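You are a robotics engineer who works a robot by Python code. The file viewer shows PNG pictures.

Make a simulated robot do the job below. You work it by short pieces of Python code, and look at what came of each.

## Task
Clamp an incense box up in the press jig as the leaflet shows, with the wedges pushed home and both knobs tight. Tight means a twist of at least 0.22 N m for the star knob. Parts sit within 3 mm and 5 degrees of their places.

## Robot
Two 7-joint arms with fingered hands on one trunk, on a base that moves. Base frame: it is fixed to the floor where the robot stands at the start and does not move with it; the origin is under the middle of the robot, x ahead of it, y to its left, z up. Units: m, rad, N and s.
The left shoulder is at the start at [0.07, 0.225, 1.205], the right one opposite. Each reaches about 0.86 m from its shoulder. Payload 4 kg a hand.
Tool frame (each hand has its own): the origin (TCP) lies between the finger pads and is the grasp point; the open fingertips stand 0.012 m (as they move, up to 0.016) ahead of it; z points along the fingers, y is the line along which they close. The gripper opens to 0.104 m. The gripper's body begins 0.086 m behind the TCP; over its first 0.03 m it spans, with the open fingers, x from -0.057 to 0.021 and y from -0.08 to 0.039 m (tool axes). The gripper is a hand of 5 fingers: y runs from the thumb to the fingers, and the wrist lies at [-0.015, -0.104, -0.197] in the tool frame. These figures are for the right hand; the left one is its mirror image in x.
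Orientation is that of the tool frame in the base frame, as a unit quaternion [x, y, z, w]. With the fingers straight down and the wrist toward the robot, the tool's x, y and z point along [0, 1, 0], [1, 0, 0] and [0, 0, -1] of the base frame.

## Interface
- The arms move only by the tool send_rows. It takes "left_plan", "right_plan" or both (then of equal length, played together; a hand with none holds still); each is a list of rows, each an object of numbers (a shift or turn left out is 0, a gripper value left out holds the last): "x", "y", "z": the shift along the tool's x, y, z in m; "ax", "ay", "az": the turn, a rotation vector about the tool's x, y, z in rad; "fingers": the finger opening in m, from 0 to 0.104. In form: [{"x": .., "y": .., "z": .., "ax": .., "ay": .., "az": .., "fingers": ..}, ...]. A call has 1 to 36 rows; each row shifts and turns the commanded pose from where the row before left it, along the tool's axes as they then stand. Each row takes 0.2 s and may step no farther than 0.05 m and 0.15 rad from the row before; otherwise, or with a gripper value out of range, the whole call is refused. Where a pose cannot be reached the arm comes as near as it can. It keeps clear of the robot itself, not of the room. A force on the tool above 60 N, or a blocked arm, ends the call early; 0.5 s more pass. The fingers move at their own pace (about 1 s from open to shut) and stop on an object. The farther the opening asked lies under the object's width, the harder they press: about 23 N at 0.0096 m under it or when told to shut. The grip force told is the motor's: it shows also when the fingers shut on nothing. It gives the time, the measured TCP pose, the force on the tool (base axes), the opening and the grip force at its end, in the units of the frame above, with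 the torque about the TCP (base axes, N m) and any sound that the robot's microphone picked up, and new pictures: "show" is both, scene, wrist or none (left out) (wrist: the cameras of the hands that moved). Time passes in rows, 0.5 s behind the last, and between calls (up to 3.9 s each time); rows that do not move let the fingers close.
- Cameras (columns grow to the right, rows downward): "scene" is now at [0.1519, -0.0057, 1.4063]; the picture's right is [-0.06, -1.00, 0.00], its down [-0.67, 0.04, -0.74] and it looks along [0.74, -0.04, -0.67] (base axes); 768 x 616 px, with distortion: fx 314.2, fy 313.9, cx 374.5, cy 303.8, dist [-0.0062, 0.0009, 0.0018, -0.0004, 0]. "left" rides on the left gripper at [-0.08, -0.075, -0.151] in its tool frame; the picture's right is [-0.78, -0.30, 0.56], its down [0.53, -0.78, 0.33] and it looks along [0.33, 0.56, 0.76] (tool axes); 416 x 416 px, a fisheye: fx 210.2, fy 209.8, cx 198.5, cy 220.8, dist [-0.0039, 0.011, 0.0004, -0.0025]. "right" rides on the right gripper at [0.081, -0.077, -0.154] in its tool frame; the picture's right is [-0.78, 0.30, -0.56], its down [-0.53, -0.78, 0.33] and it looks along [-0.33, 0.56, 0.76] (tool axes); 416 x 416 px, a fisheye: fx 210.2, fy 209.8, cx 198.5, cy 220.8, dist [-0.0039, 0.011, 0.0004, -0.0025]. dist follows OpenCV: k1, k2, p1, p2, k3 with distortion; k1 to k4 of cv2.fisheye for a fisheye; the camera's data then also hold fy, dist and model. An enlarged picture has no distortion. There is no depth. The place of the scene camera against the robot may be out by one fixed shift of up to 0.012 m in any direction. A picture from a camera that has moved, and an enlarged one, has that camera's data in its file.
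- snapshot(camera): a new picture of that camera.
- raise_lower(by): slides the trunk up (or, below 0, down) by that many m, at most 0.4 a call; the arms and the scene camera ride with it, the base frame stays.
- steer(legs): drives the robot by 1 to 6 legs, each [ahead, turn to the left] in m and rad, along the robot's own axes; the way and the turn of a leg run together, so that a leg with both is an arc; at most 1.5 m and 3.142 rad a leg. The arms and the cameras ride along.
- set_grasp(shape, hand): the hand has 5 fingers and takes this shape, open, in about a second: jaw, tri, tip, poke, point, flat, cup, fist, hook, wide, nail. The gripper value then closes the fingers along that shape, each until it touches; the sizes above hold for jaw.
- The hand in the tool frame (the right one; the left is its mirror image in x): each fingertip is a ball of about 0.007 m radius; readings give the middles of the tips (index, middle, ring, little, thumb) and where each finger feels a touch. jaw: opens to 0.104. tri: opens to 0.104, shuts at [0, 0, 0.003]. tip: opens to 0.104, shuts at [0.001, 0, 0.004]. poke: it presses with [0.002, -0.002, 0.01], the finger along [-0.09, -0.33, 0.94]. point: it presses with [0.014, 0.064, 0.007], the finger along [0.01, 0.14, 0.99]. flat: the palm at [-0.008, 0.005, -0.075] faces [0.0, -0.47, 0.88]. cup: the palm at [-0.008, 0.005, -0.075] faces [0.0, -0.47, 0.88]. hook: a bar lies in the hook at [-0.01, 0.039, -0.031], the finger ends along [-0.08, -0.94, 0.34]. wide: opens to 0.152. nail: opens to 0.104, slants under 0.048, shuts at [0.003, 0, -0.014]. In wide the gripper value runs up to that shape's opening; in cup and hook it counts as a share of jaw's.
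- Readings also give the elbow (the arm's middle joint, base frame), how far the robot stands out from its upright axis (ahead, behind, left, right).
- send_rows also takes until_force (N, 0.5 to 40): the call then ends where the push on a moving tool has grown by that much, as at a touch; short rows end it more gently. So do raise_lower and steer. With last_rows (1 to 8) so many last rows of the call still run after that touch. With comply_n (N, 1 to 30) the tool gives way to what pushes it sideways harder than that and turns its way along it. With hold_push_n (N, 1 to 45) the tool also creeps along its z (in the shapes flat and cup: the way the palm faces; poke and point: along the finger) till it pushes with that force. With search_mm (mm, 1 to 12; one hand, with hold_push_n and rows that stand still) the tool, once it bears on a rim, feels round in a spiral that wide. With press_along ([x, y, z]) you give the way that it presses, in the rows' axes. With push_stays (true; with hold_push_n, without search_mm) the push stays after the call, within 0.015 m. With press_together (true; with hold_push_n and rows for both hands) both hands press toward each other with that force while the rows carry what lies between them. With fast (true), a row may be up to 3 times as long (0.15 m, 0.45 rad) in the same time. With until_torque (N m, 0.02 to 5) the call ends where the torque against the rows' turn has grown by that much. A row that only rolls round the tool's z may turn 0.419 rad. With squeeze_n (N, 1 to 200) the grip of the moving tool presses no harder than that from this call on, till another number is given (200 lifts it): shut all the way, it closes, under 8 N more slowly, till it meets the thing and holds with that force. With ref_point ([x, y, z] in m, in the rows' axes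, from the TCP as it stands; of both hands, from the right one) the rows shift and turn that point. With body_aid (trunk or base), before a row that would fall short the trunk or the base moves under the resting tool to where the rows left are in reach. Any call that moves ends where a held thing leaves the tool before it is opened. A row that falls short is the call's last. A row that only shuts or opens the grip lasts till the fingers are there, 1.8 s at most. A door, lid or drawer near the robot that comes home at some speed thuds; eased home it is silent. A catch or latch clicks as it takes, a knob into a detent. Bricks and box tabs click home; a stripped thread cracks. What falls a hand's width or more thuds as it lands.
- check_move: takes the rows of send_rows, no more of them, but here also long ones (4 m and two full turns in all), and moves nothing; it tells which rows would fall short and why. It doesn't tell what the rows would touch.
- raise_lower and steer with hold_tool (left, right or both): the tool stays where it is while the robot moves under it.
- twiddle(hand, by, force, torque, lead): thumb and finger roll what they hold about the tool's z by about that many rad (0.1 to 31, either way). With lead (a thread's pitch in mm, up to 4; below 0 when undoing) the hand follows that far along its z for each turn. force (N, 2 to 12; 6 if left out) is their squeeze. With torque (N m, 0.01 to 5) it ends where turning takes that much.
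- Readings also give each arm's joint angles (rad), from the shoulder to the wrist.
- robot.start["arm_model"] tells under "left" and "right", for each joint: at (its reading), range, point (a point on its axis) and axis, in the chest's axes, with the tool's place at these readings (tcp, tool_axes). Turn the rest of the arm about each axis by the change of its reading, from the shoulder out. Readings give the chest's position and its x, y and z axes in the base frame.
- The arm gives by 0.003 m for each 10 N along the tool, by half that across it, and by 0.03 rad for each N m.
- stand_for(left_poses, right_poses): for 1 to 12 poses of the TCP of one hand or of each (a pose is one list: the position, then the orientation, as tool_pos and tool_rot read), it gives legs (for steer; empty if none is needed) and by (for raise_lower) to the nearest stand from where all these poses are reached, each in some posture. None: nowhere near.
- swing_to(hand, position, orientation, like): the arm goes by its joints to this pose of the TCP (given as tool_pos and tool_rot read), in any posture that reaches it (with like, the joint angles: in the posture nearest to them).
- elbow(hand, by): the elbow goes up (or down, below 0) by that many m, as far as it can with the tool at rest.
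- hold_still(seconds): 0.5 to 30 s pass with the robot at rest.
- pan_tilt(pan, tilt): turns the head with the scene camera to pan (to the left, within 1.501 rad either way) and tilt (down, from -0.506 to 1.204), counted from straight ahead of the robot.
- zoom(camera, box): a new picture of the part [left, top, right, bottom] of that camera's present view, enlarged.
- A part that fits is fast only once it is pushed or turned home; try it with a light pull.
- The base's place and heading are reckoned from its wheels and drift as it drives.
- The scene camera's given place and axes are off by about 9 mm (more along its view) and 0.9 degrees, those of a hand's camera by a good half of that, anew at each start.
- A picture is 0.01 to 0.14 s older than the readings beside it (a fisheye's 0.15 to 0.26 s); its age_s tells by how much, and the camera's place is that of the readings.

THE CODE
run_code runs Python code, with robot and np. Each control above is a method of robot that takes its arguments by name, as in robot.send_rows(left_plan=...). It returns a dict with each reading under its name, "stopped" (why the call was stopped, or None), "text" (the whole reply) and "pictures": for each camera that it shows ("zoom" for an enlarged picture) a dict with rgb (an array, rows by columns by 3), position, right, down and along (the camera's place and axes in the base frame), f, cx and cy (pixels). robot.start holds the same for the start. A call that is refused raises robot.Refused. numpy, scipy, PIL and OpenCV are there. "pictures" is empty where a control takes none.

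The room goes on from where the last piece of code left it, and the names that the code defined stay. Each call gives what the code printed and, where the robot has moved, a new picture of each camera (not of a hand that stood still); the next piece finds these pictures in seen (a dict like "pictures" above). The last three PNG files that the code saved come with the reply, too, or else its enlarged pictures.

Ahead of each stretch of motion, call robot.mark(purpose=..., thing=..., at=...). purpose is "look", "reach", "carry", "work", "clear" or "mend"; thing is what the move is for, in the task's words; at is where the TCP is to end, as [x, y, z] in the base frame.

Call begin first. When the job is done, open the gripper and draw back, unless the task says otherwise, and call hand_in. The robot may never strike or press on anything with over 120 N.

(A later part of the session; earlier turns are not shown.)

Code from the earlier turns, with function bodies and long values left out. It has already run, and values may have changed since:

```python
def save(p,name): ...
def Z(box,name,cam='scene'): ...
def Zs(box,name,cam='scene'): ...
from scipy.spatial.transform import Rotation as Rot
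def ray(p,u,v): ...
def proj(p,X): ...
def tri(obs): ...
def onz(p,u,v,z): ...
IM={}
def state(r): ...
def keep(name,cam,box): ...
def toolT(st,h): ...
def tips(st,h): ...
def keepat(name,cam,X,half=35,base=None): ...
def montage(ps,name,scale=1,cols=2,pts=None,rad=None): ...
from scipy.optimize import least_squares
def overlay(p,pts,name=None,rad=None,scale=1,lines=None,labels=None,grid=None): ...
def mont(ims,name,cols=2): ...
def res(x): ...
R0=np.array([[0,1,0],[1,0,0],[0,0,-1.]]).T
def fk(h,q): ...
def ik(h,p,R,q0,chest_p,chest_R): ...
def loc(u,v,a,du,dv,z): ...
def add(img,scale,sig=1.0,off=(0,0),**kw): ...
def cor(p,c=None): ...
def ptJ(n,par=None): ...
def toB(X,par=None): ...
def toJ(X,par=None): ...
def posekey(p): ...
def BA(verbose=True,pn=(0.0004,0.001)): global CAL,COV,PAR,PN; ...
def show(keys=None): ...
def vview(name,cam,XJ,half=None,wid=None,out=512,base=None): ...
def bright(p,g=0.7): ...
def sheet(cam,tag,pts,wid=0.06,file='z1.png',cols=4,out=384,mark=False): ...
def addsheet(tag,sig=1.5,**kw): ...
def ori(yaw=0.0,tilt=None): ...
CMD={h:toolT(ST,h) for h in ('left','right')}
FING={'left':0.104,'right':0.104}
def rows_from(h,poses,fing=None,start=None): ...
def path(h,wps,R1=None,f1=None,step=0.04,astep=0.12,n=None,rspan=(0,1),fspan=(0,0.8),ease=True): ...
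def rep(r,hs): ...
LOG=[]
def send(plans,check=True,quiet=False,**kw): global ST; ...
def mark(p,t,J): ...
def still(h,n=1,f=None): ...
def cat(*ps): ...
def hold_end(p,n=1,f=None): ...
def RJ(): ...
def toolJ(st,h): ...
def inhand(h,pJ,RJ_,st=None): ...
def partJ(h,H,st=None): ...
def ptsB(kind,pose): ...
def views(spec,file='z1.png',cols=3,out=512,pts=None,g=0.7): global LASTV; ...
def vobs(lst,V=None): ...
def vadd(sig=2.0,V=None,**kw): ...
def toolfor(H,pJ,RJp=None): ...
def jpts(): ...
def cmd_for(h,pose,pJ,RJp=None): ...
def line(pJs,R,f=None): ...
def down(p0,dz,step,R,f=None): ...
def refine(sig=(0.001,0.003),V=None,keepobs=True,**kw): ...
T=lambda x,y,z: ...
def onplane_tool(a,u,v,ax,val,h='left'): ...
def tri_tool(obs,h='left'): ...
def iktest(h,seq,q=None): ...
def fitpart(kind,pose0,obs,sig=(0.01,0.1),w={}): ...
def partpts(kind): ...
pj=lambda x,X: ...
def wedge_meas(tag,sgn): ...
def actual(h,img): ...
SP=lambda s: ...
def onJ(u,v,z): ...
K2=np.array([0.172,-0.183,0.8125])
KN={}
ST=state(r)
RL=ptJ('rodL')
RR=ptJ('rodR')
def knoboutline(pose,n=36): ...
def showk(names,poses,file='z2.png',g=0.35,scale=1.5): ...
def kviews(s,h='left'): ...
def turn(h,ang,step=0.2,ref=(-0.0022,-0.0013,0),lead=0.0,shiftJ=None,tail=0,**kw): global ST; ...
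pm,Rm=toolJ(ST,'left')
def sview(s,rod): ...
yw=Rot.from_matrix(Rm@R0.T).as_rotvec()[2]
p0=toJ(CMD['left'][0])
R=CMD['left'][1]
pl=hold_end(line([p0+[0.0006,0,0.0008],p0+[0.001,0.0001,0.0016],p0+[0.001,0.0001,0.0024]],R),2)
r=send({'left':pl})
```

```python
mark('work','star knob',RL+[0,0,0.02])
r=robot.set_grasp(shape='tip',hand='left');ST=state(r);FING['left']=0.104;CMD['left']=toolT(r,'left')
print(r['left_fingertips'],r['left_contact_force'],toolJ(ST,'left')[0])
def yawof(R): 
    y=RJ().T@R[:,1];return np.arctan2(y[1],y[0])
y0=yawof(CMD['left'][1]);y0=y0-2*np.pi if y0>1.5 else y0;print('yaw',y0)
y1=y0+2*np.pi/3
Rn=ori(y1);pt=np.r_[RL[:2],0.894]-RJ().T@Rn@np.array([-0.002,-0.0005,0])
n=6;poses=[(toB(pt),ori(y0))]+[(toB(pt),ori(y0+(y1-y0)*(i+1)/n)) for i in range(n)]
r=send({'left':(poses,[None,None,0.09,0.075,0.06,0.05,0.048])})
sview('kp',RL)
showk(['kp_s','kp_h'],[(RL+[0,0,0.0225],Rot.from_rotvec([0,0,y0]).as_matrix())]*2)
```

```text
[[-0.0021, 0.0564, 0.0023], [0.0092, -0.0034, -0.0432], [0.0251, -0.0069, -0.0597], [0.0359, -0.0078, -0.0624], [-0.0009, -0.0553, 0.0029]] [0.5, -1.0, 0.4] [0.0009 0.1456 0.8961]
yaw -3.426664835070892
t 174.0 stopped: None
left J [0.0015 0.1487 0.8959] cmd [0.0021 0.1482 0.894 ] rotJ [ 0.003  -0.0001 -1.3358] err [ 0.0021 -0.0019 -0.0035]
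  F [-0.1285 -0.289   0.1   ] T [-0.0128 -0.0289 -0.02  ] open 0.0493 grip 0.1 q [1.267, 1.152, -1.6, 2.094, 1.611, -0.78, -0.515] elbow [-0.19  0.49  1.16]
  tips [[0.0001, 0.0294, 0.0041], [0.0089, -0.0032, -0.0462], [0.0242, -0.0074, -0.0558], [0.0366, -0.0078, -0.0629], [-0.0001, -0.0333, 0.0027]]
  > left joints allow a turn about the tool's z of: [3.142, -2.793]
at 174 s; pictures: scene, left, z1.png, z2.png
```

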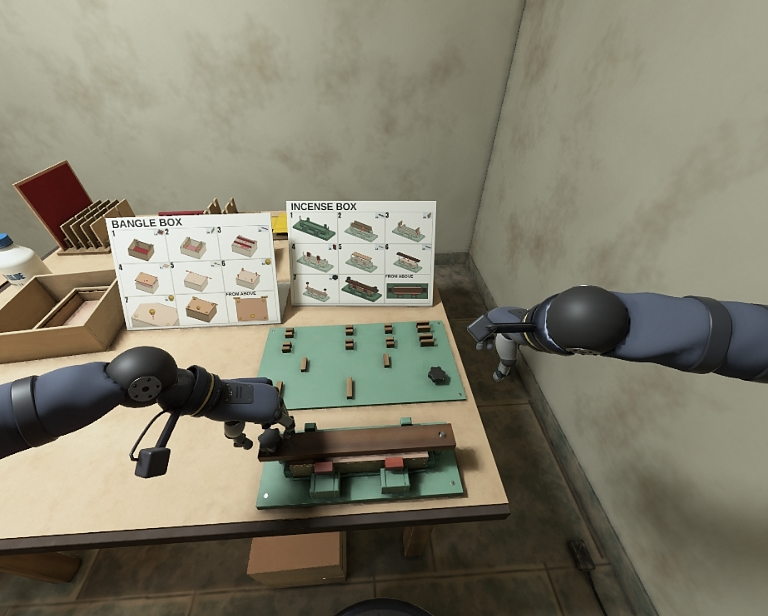

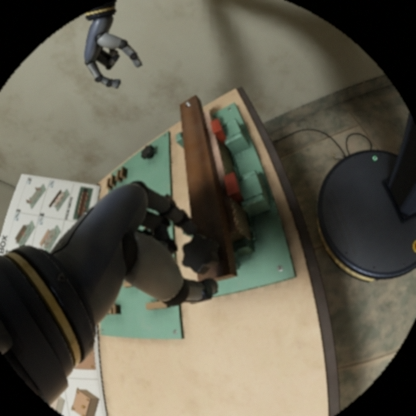

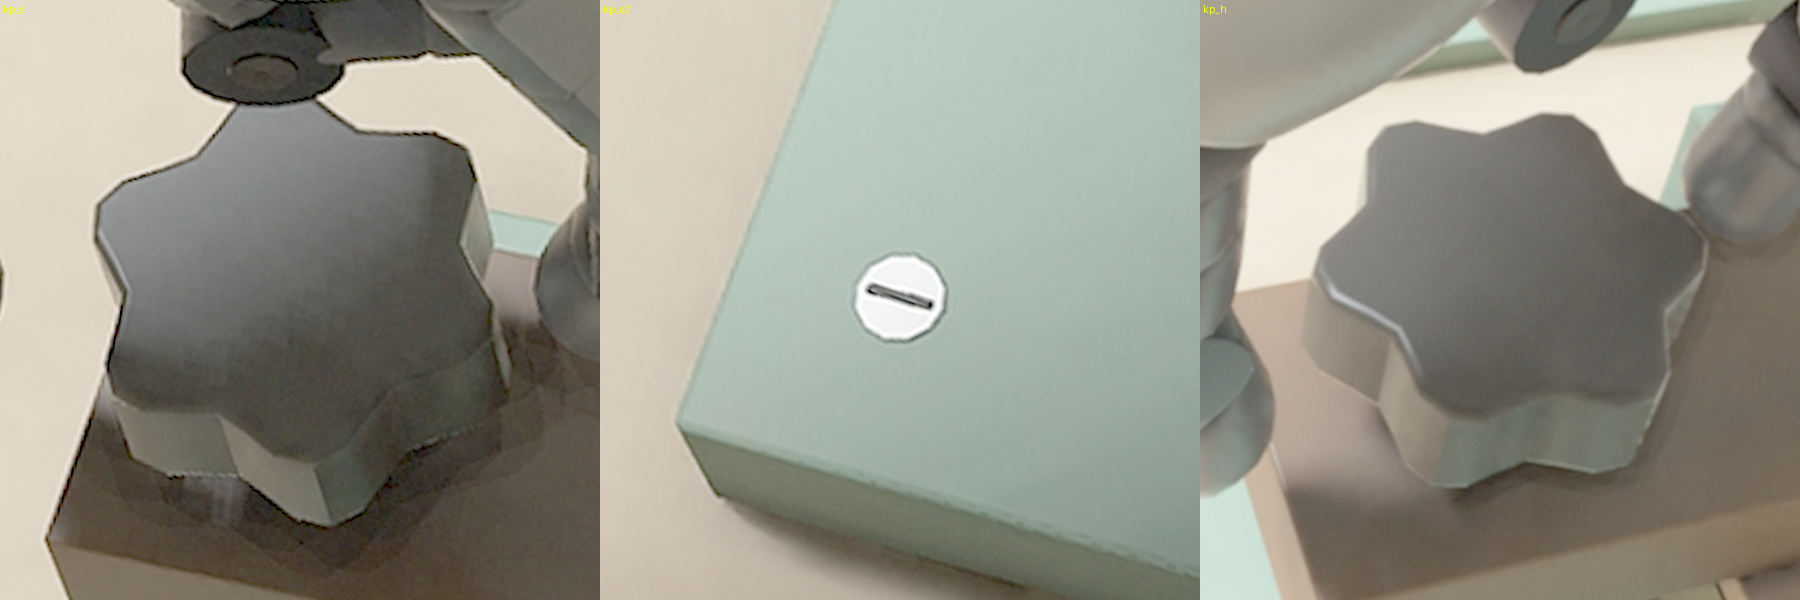

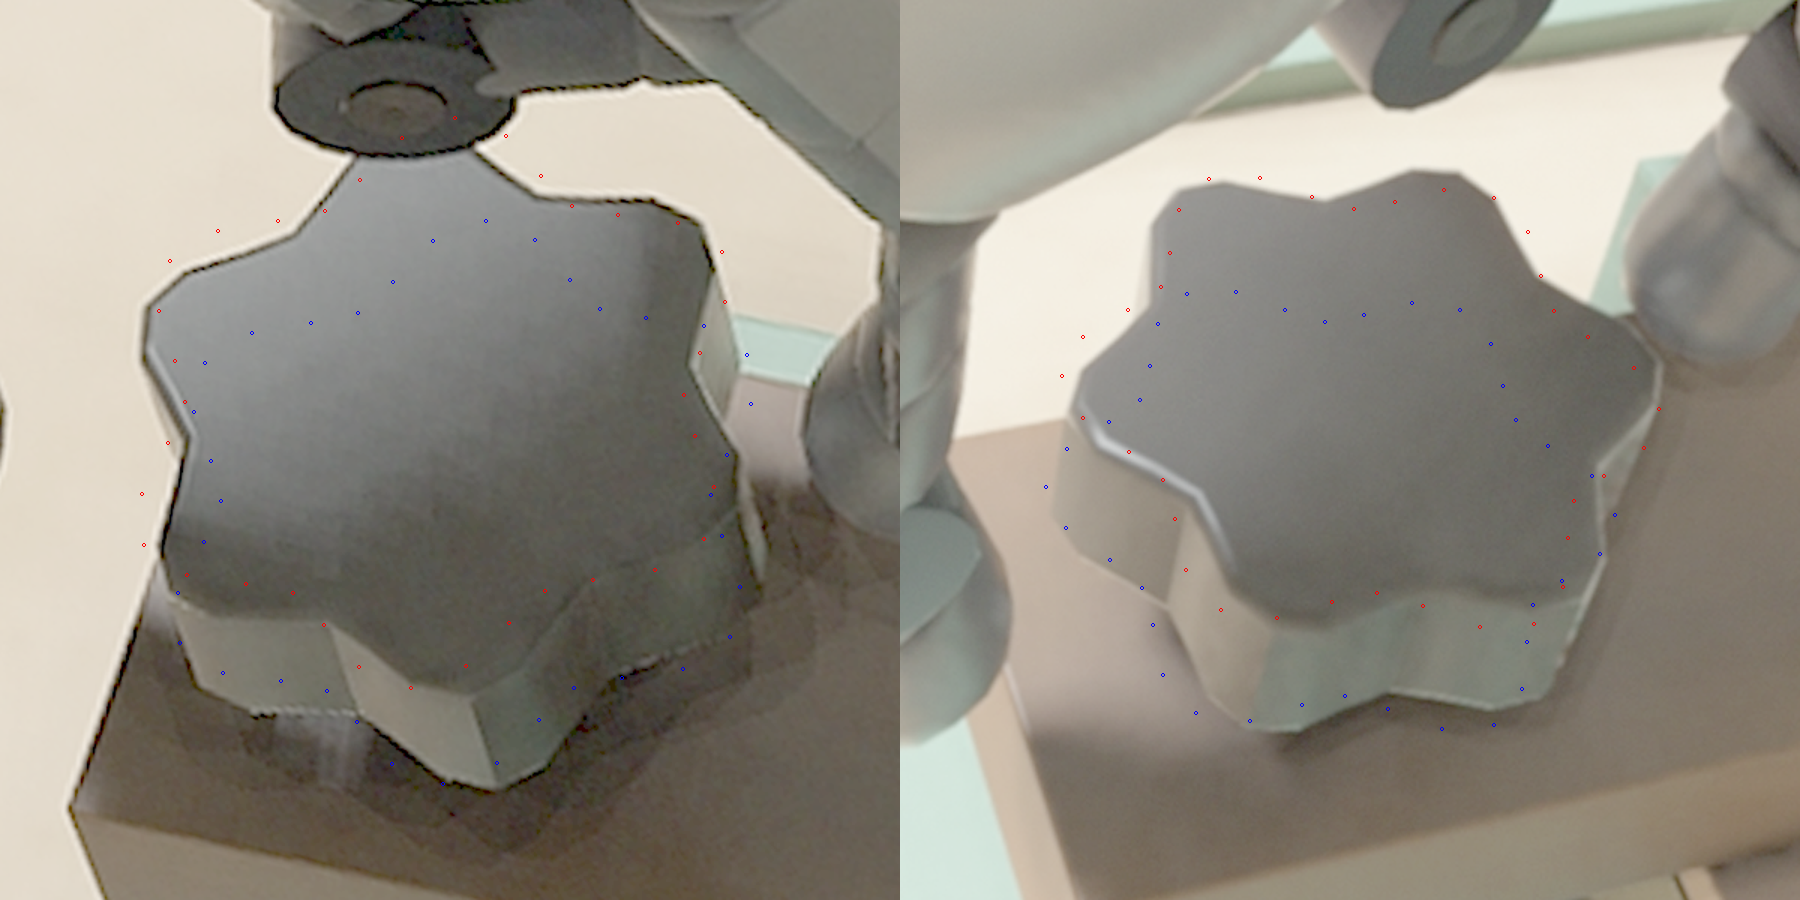

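```python
def kfit(name,obs,rod,z0=0.895,yaw0=0.0):
    """knob on its rod: fit height and angle (and small u,v) from scene picks in a 600 px view"""
    c=cor(IM[name])
    def f(x):
        R=Rot.from_rotvec([0,0,x[1]]).as_matrix();r=[]
        for n,u,v in obs: r+=list((proj(c,toB(np.r_[rod[0],rod[1]+x[2],x[0]]+R@KN[n]))[0]-[u,v]))
        return np.r_[r,x[2]/0.0002]
    s=least_squares(f,[z0,yaw0,0],x_scale=[0.001,0.05,0.001]);print('top z %.4f angle %.3f dv %.4f'%tuple(s.x),'res',s.fun.round(0));return s.x
refine(keepobs=False,scFL=(900,297))
x0=kfit('kp_s',[('v0',357,132),('v1',199,157),('v2',125,293),('v3',220,416),('v5',460,247),('w3',239,477),('m3',330,525)],RL,yaw0=-0.15)
p0=toJ(CMD['left'][0]);R=CMD['left'][1]
r=send({'left':line([p0+RJ().T@R@np.array([0,0.001,0.003])],R,0.044)},quiet=True)
r=robot.twiddle(hand='left',by=6.28,force=6,torque=0.1,lead=1.25);ST=state(r);CMD['left']=toolT(r,'left');rep(r,['left']);print([k for k in r.keys() if not k.startswith(('left','right'))])
sview('kq',RL)
```

```text
cam scene [-0.     -0.     -0.     -0.0001  0.0002  0.0001] res [-0.  0.]
top z 0.8945 angle -0.133 dv 0.0001 res [ 4.  2. -2.  2.  1.  3. -1. -5. -3. -0.  2. -2. -0.  0.  0.]
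t 199.5 stopped: None
left J [0.0003 0.1476 0.8914] cmd [0.0003 0.1476 0.8914] rotJ [ 0.003  -0.0001 -1.3358] err [ 0. -0. -0.]
  F [0.3854 0.8669 0.1   ] T [-0.0039 -0.0398  0.04  ] open 0.0396 grip 0.1 q [1.26, 1.145, -1.602, 2.087, 1.604, -0.773, -0.517] elbow [-0.2   0.49  1.16]
  tips [[-0.0003, 0.0278, 0.0035], [0.0092, -0.0031, -0.0509], [0.0246, -0.0058, -0.0593], [0.0375, -0.0069, -0.0662], [-0.0003, -0.0291, 0.0029]]
  > fingers rolled: 6.266
  > strokes: 11
['stopped', 'text', 'time', 'trunk travel left (down, up)', 'robot x, y, heading', 'stands out', 'chest position', 'chest axes', 'head pan, tilt', 'fingers rolled', 'strokes', 'pictures']
at 199 s; pictures: scene, left, z1.png
```

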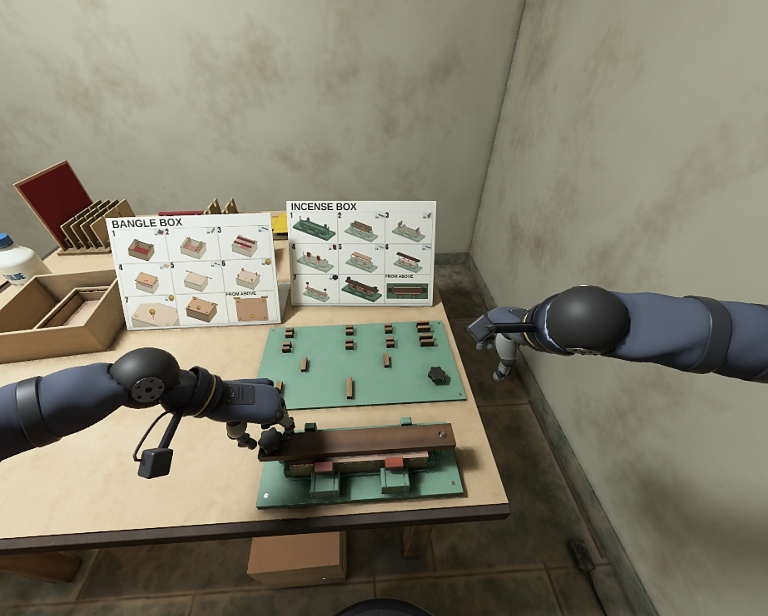

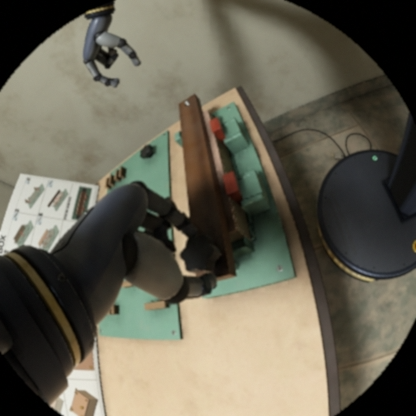

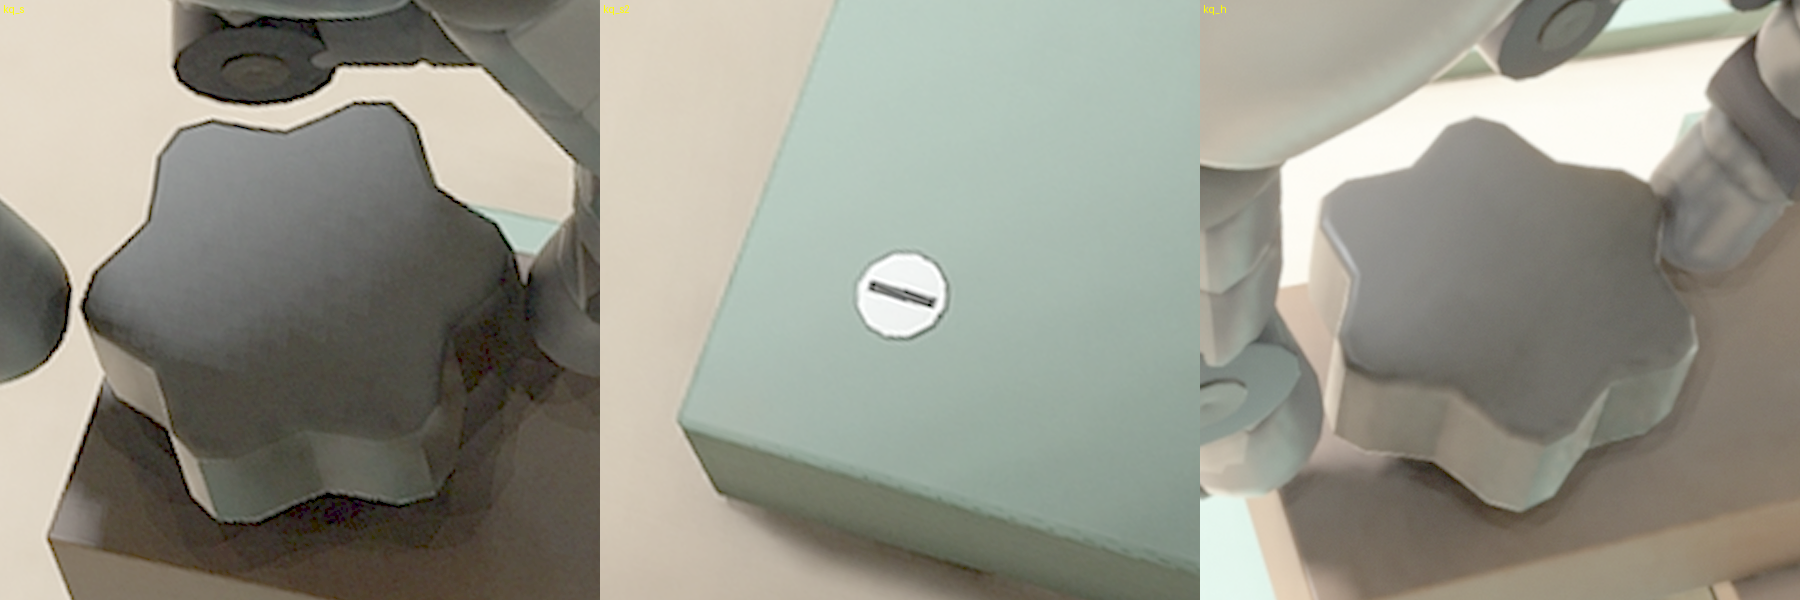

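```python
refine(keepobs=False,scFL=(902,295))
x1=kfit('kq_s',[('v0',287,132),('v1',149,220),('v2',158,368),('v5',437,187),('w3',328,493),('w2',168,431),('m2',217,521)],RL,yaw0=0.35)
print('sank',x0[0]-x1[0])
```

```text
cam scene [-0.0001  0.     -0.      0.      0.0005  0.0002] res [-0.  0.]
top z 0.8929 angle 0.351 dv 0.0001 res [ 1.  2.  0.  1. -3. -1. -3.  2. -5. -3. 10.  1.  1. -3.  0.]
sank 0.001550488420093532
at 199 s; pictures: none, as the robot has not moved
```

```python
mark('reach','star knob',K2+[0,0,-0.002])
pl=path('right',[K2+[-0.025,-0.012,0.09],K2+[0,0,0.022]],R1=ori(-0.02,tilt=[0,-0.012,0]),f1=0.047,step=0.035)
r=send({'right':pl})
tp=tips(ST,'right');print(toJ(tp))
views([('ra_r','right',K2,0.09),('ra_s','scene',K2,0.09),('ra_l','left',K2,0.12),('ra_r2','right',ptJ('tsFR'),0.05),('ra_r3','right',ptJ('scBR'),0.05),('ra_r4','right',ptJ('tsFL'),0.08)],'z1.png',out=600,pts=np.r_[toB(K2)[None],tp[[0,1,4]]],g=0.5)
for a in LASTV[0]: IM[a]['pk']=posekey(IM[a])
```

```text
t 201.5 stopped: None
right J [ 0.1712 -0.1826  0.8341] cmd [ 0.172  -0.183   0.8345] rotJ [-0.0007 -0.0141 -0.0131] err [-0.0009 -0.0021  0.0069]
  F [-0.0096 -0.0995 -0.1   ] T [0.0228 0.0279 0.    ] open 0.0473 grip 0.1 q [1.332, 0.695, -1.799, 1.728, -2.524, 1.021, -1.719] elbow [-0.08 -0.45  1.14]
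  tips [[0.0089, 0.0307, 0.0035], [-0.0088, 0.0305, 0.004], [-0.0254, -0.0067, -0.0564], [-0.0358, -0.0085, -0.0619], [0.0009, -0.0313, 0.0028]]
  > right joints allow a turn about the tool's z of: [2.793, -0.698]
[[ 0.202  -0.1741  0.831 ]
 [ 0.2016 -0.1918  0.8305]
 [ 0.1634 -0.2079  0.8904]
 [ 0.1613 -0.2183  0.8959]
 [ 0.1399 -0.1813  0.8309]]
at 201 s; pictures: scene, right, z1.png
```

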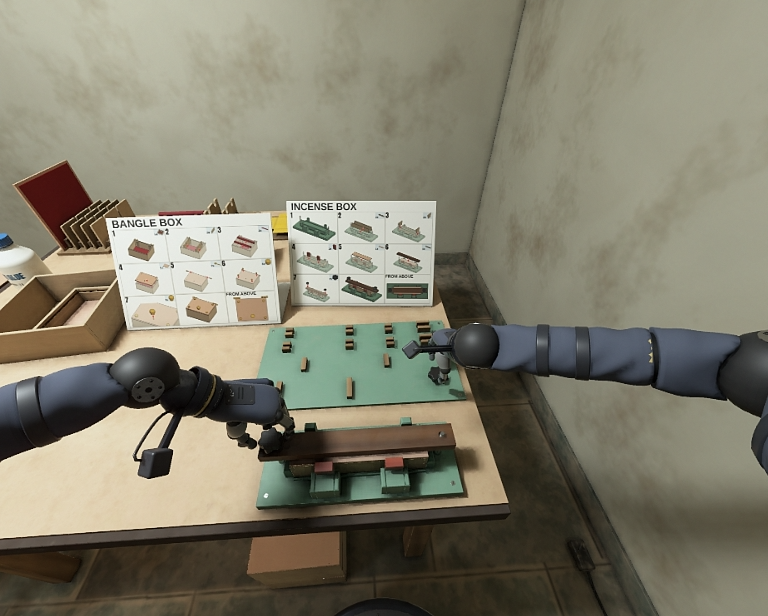

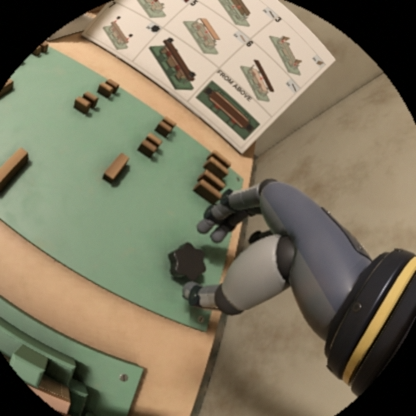

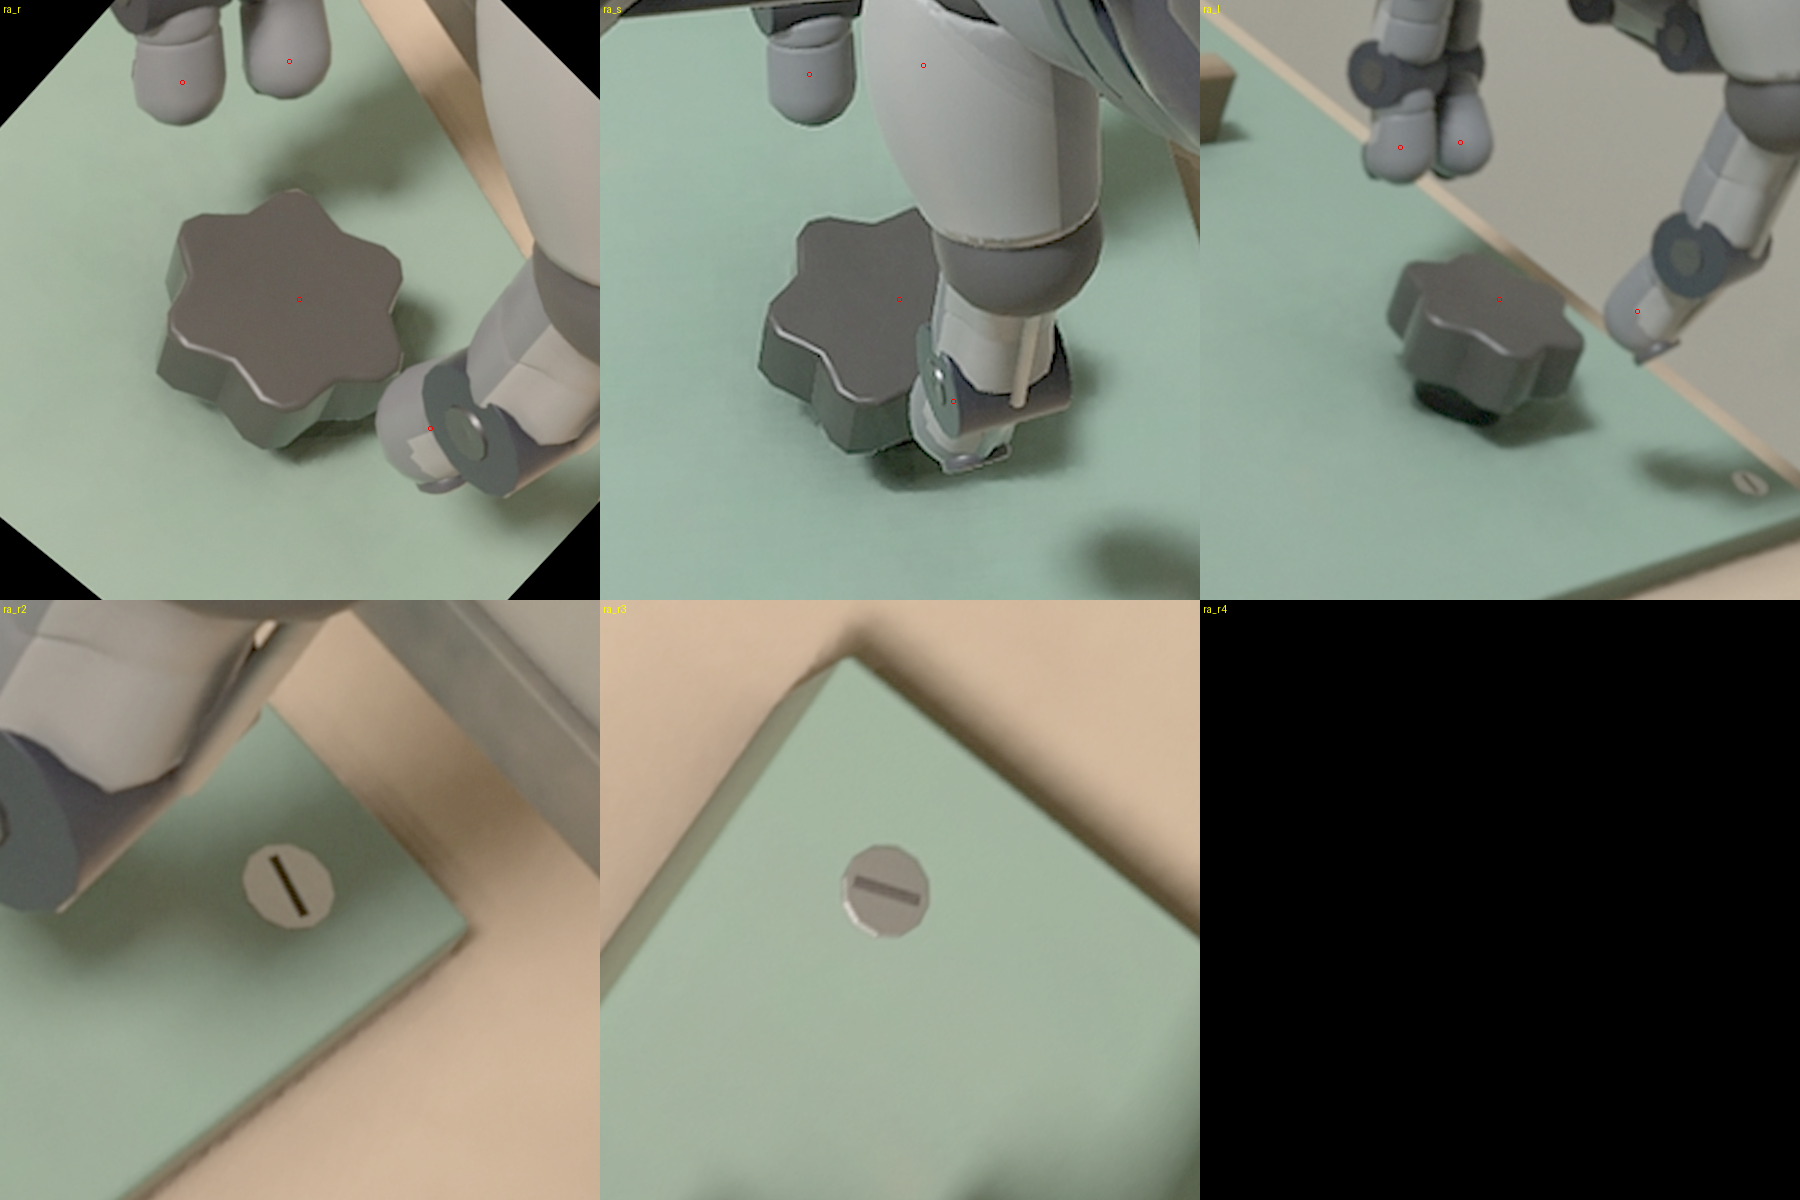

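```python
X=np.array([onJ(u,v,0.8125) for u,v in [(248,213),(341,232),(391,307),(331,386),(232,363),(185,279)]]);kc=X.mean(0);d=X-kc
ang=np.angle(np.exp(6j*np.arctan2(d[:,1],d[:,0])).sum())/6;print(kc,ang,np.hypot(d[:,0],d[:,1]).mean())
pm,Rm=toolJ(ST,'right');off=pm-toJ(CMD['right'][0])
G=np.r_[kc[:2]+[0.0008,0],0.8102]-off;R=ori(ang-0.005,tilt=[0,-0.008,0]);print(G)
assert np.linalg.norm(G[:2]-K2[:2])<0.005
mark('reach','star knob',G)
pl=cat(line([G+[0,0,0.014],G+[0,0,0.005],G],R,0.044),line([G],R),line([G],R,0.0))
r=send({'right':pl},squeeze_n=9)
tp=tips(ST,'right');print(toJ(tp))
views([('rb_r','right',K2,0.06),('rb_s','scene',K2,0.09),('rb_l','left',K2,0.1)],'z1.png',out=600,pts=np.r_[toB(K2)[None],tp[[0,1,4]]],g=0.5)
for a in LASTV[0]: IM[a]['pk']=posekey(IM[a])
```

```text
[ 0.1733 -0.1818  0.8125] -0.008397133593294394 0.015652166819355183
[ 0.1749 -0.1822  0.8106]
t 203.7 stopped: None
right J [ 0.173  -0.1803  0.8117] cmd [ 0.1749 -0.1822  0.8106] rotJ [ 0.0008 -0.0128 -0.0131] err [ 0.0007 -0.0048  0.0003]
  F [-0.4174 -0.1605  0.    ] T [-0.0119 -0.0189 -0.03  ] open 0.0297 grip 8.8 q [1.288, 0.668, -1.808, 1.676, -2.564, 0.988, -1.7] elbow [-0.09 -0.44  1.13]
  tips [[0.0079, 0.0219, 0.0047], [-0.0088, 0.0212, 0.0043], [-0.0254, -0.0077, -0.0592], [-0.0357, -0.0081, -0.0658], [-0.0002, -0.0236, 0.0028]]
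  > right_touch: [[0.0083, 0.0178, 0.0039], [-0.0081, 0.0168, 0.0042], -, -, [0.0002, -0.0187, 0.0033]]
  > right joints allow a turn about the tool's z of: [2.618, -0.698]
[[ 0.1951 -0.1727  0.8073]
 [ 0.1942 -0.1894  0.8077]
 [ 0.1642 -0.2056  0.8708]
 [ 0.1636 -0.2159  0.8774]
 [ 0.1495 -0.1802  0.8086]]
at 204 s; pictures: scene, right, z1.png
```

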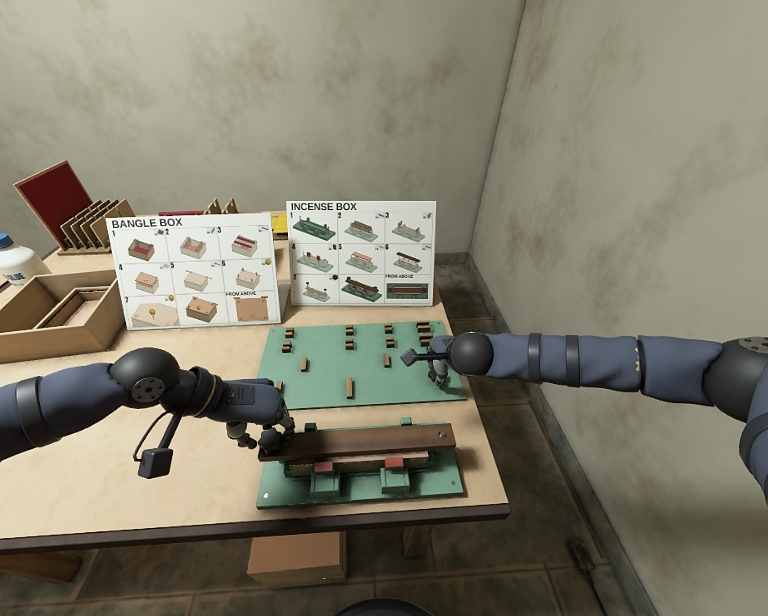

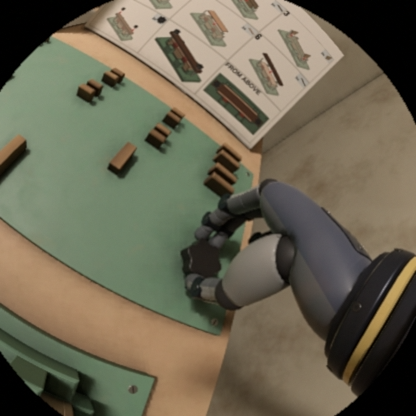

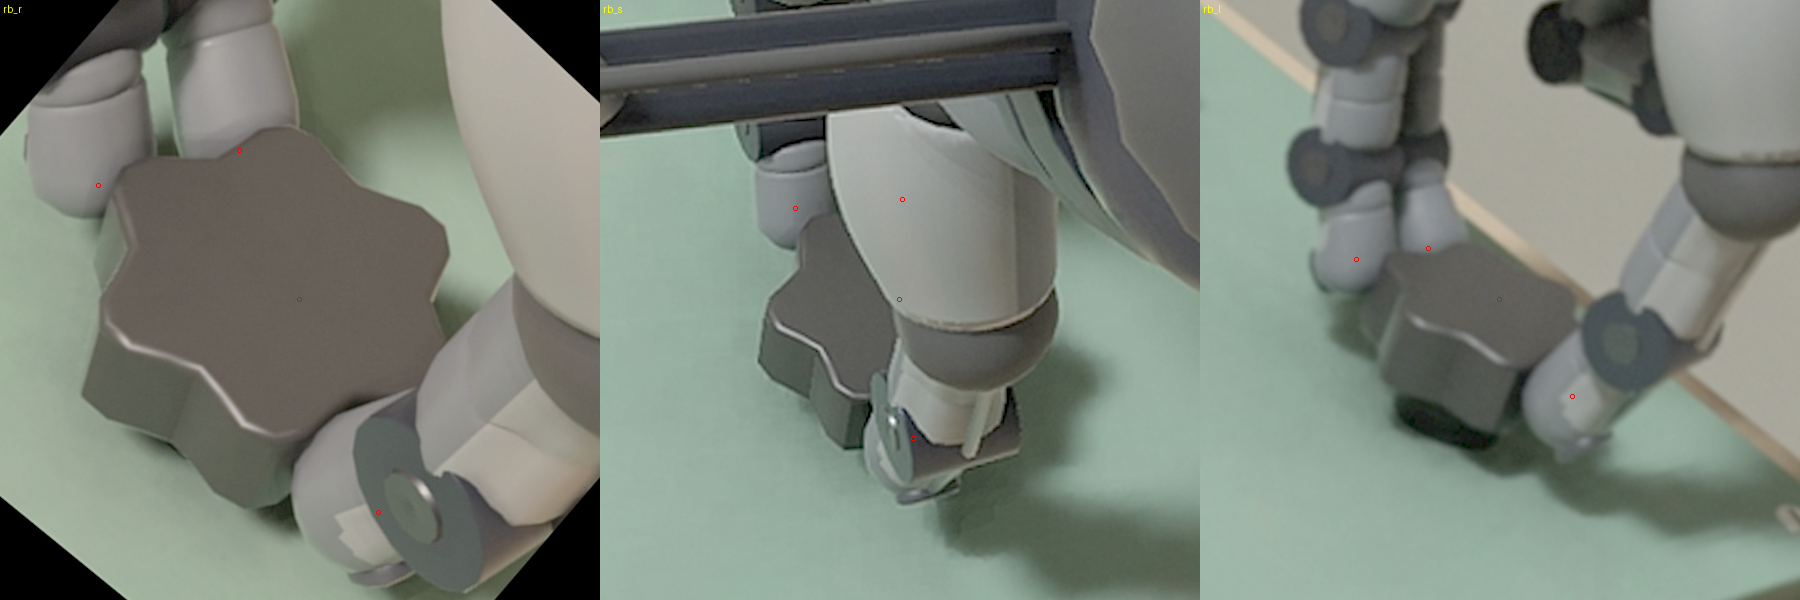

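```python
mark('carry','star knob',RR+[0,0,0.022])
p0=toJ(CMD['right'][0])
pl=path('right',[p0+[0,0,0.03],(0.135,-0.175,0.893),(0.04,-0.155,0.918),RR+[0.001,0,0.03]],R1=ori(0.5,tilt=[0,0.0,0]),step=0.035,rspan=(0.15,0.9))
r=send({'right':pl})
pm,Rm=toolJ(ST,'right')
def rviews(s):
    pm,Rm=toolJ(ST,'right')
    views([(s+'_r','right',pm+[0,0,-0.008],0.055),(s+'_r2','right',ptJ('scFR'),0.05),(s+'_r3','right',ptJ('poR'),0.06),(s+'_l','left',RR+[0,0,0.012],0.07),(s+'_s','scene',RR+[0,0,0.016],0.06),(s+'_s2','scene',ptJ('scFR'),0.05)],'z1.png',out=600,pts=None,g=0.4)
    for a in LASTV[0]: IM[a]['pk']=posekey(IM[a])
rviews('rc')
c=robot.check_move(right_plan=[dict(az=0.3)]*15);print(c['text'])
```

```text
t 206.1 stopped: None
right J [-0.0021 -0.15    0.9034] cmd [ 0.001  -0.1482  0.9035] rotJ [ 0.0026 -0.0058  0.5049] err [ 0.0039 -0.005   0.0049]
  F [0.5555 0.549  0.    ] T [-0.009   0.0109  0.03  ] open 0.0295 grip 9.1 q [1.447, 0.96, -1.871, 2.365, -2.527, 1.021, -1.951] elbow [-0.14 -0.51  1.18]
  tips [[0.0086, 0.0218, 0.004], [-0.0088, 0.0212, 0.0043], [-0.0248, -0.0044, -0.0639], [-0.0373, -0.0053, -0.0712], [-0.0011, -0.0237, 0.0028]]
  > right_touch: [[0.008, 0.0178, 0.0041], [-0.0081, 0.0172, 0.003], -, -, [-0.0014, -0.018, 0.0035]]
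  > right joints allow a turn about the tool's z of: [5.585, -0.698]
every row is in reach
right fingertips at the last pose, as now bent (base frame): [[0.743, -0.062, 0.9], [0.755, -0.049, 0.9], [0.785, -0.056, 0.969], [0.793, -0.047, 0.975], [0.783, -0.086, 0.901]]
at 206 s; pictures: scene, right, z1.png
```

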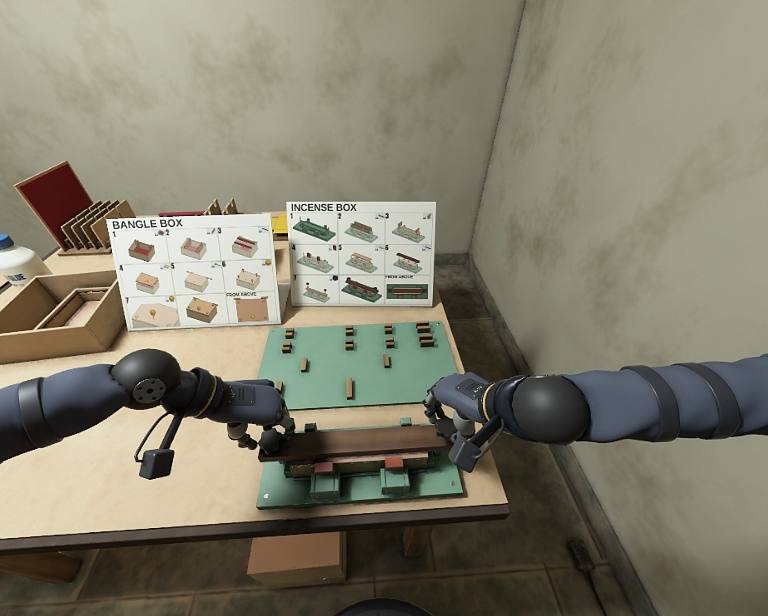

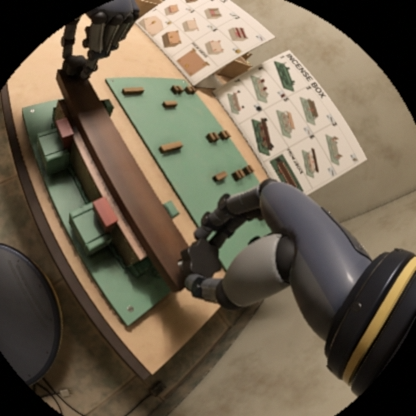

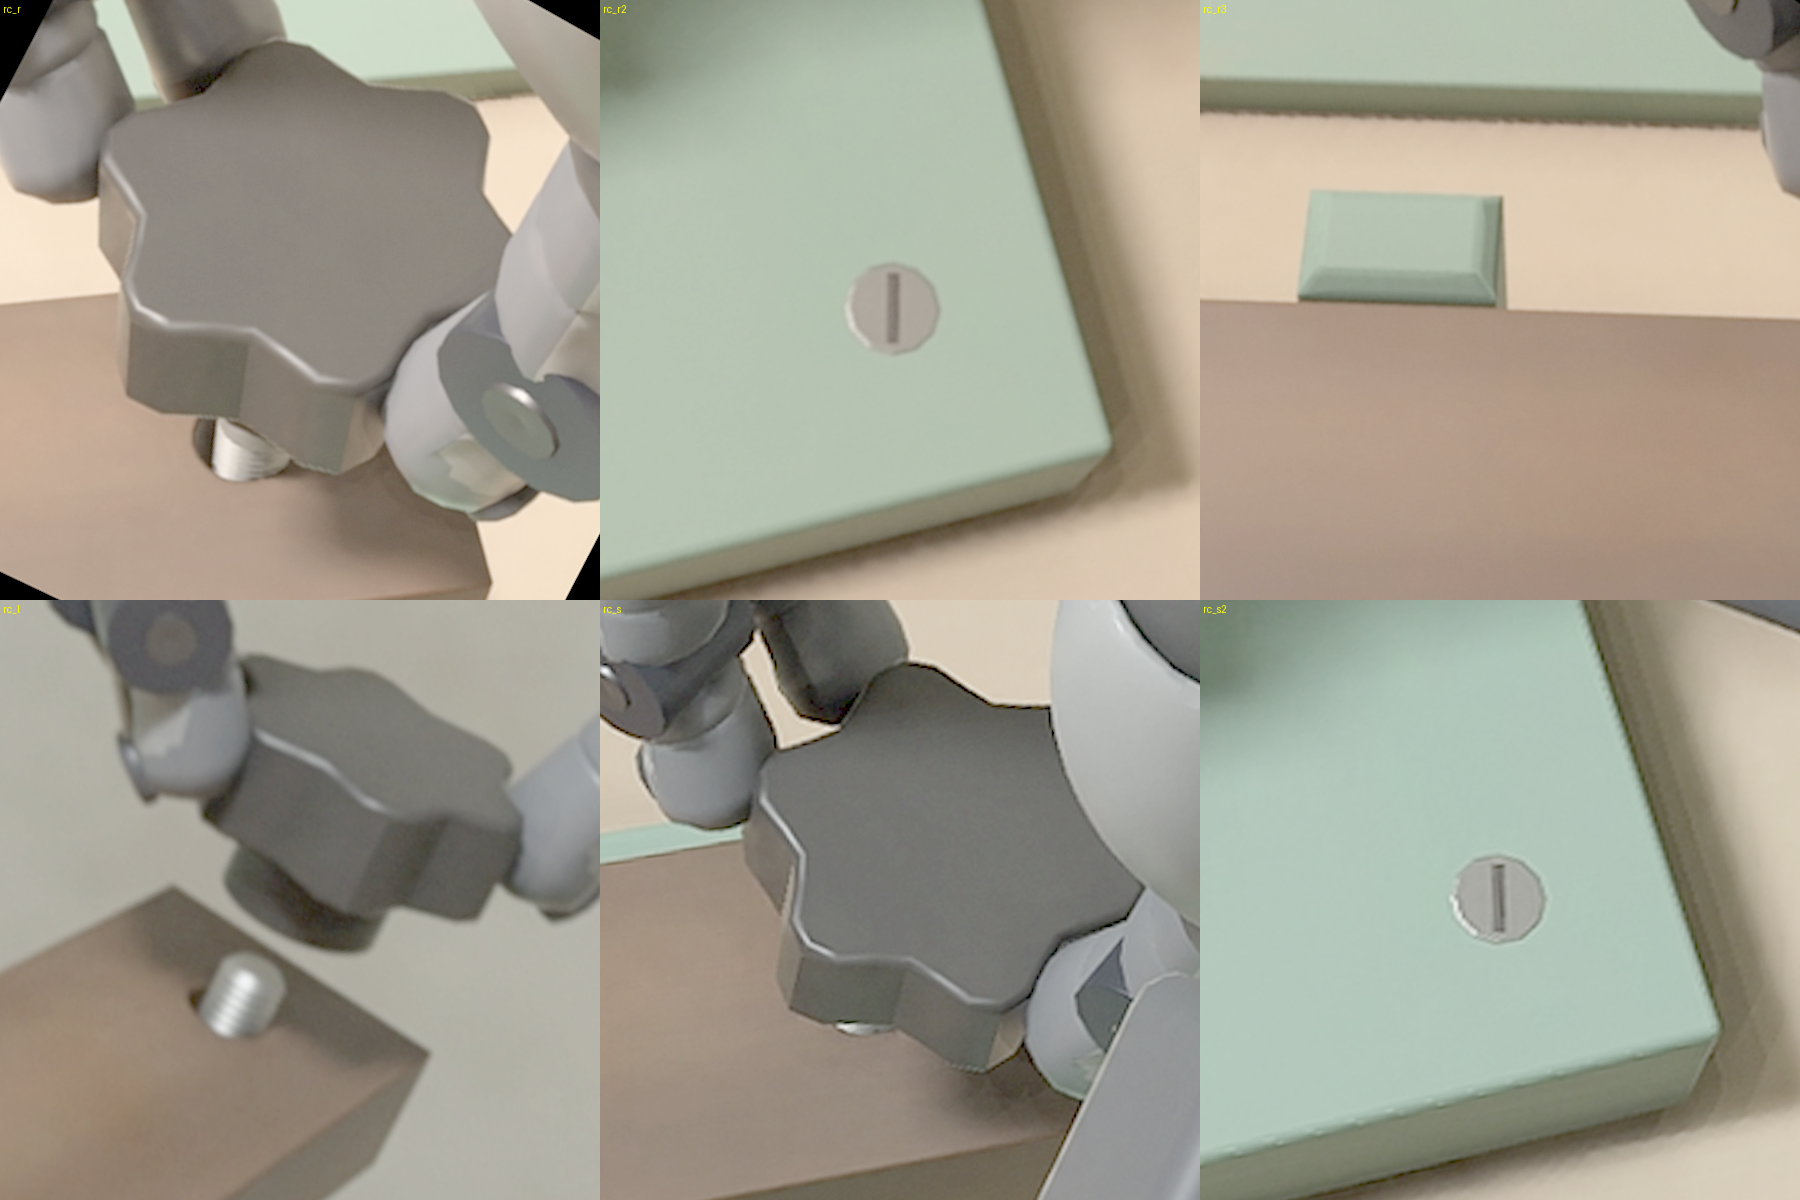

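```python
FITCAM='right'
refine(keepobs=False,scFR=(893,309),poR=(1497,303),piR=(1299,297),rodR=(254,973),scFR_=(1498,898))
o=vobs([('v0',208,92),('v1',143,215),('v2',252,332),('w2',240,418),('v4',484,190),('v5',370,84),('m2',335,474),('m1',128,396),
('v0',841,727),('v1',802,857),('v2',908,960),('w2',895,1027),('v5',990,703),('m2',983,1072),('m1',790,1007),('v1',330,770),('v2',443,820),('w2',411,905)])
pkf=fitpart(KN,(pm+[0,0,0.001],Rot.from_rotvec([0,0,0.505]).as_matrix()),o,sig=(0.003,0.04))
print('hub',pkf[0]+pkf[1]@KN['hub'],'rod',RR,'tool',actual('right','rc_r'),pm)
Hk2=inhand('right',*pkf);print(Hk2[0],Rm.T@(pkf[0]-actual('right','rc_r')))
showk(['rc_r','rc_l','rc_s'],[pkf]*3,scale=1.05)
```

```text
cam right [ 0.0002 -0.0002  0.0003 -0.0015 -0.0009  0.0019] res [ 0.5 -0.5  0.   0.3 -0.6 -0. ]
cam scene [-0.     -0.     -0.     -0.0001  0.0002 -0.0001] res [0. 0.]
cam left [-0.0004 -0.     -0.0003  0.0008  0.001  -0.0012] res [0.1 0.1]
part [-0.0008 -0.1505  0.9078] rot [-0.0173 -0.0058  0.5052] shift [ 0.0013 -0.0006  0.0034 -0.0151 -0.0098  0.0002] sd [0.0002 0.0001 0.0003 0.0151 0.0146 0.0092]
 res [-0.5  2.9 -0.9  3.2 -0.4  3.8  0.5  2.1 -0.   2.1  0.7  1.5  1.2  1.6  0.9  2.1 -0.5 -3.6 -1.6 -3.5 -1.1 -2.6 -1.4 -4.4 -0.2 -3.7 -0.8 -4.3 -0.6
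 -3.3  0.1 -3.   2.7 -3.3 -0.8 -1.6]
hub [-0.0006 -0.1509  0.8833] rod [ 0.     -0.1482  0.8735] tool [-0.0017 -0.1502  0.9038] [-0.0021 -0.15    0.9034]
[-0.0011  0.0009 -0.0044] [-0.0007  0.0006 -0.004 ]
at 206 s; pictures: z2.png
```

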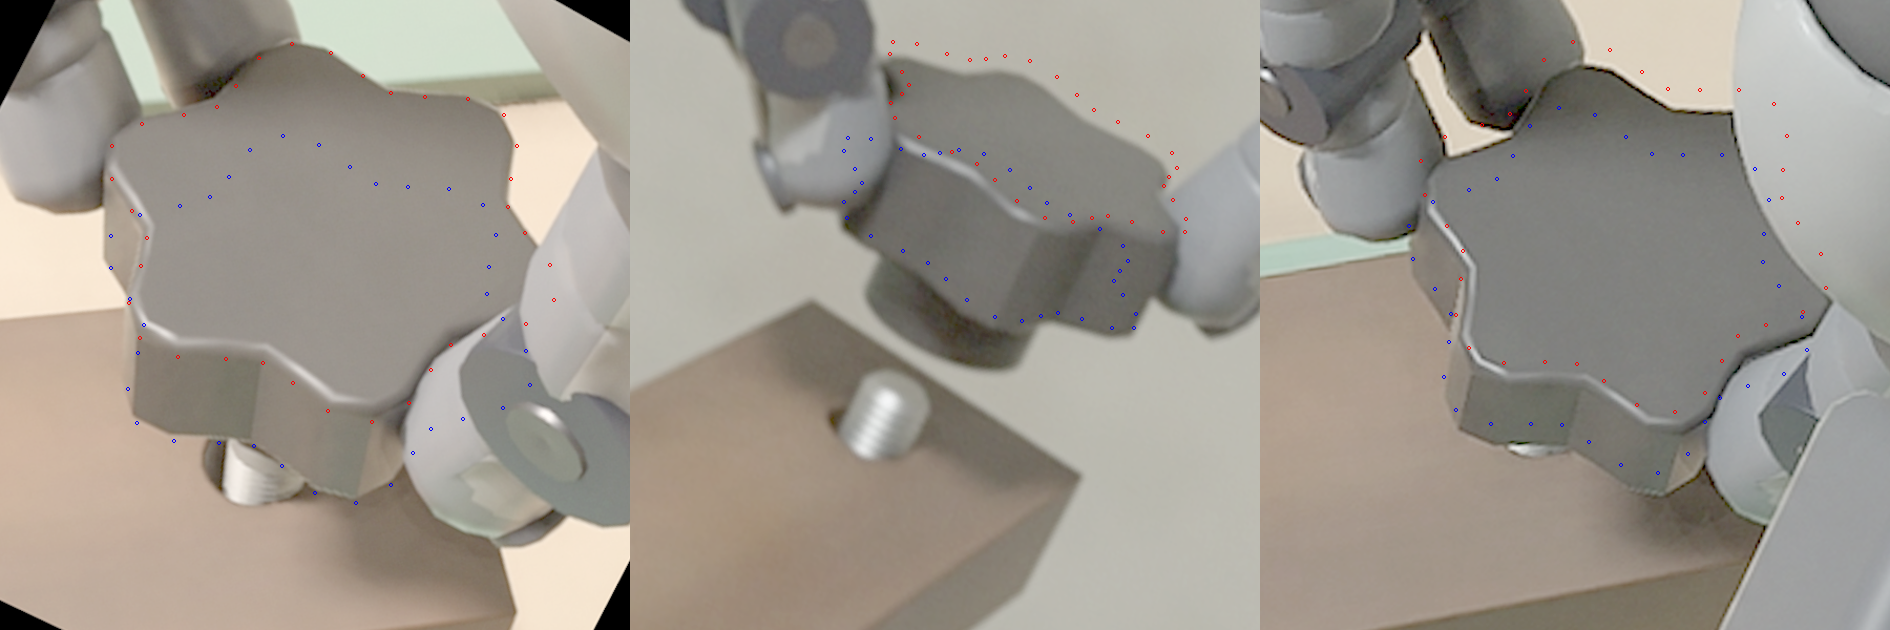

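```python
p0=toJ(CMD['right'][0])+[0.0015,0.002,-0.004];R=ori(0.5,tilt=[0.005,0.005,0])
r=send({'right':hold_end(line([p0],R),2)})
pm,Rm=toolJ(ST,'right')
rviews('rd')
```

```text
t 207.0 stopped: None
right J [-0.0001 -0.1463  0.9005] cmd [ 0.0025 -0.1462  0.8995] rotJ [ 0.0012 -0.0044  0.5049] err [-0.0028 -0.0089  0.0049]
  F [ 0.745   0.4302 -1.    ] T [ 0.009  -0.0109 -0.01  ] open 0.0295 grip 9.1 q [1.438, 0.949, -1.871, 2.349, -2.534, 1.016, -1.95] elbow [-0.14 -0.51  1.17]
  tips [[0.0086, 0.0218, 0.004], [-0.0088, 0.0212, 0.0043], [-0.0248, -0.0044, -0.0639], [-0.0373, -0.0053, -0.0712], [-0.0011, -0.0237, 0.0028]]
  > right_touch: [[0.0078, 0.0172, 0.004], [-0.0075, 0.0176, 0.0041], -, -, [-0.0013, -0.0185, 0.0029]]
  > right joints allow a turn about the tool's z of: [5.585, -0.698]
at 207 s; pictures: scene, right, z1.png
```

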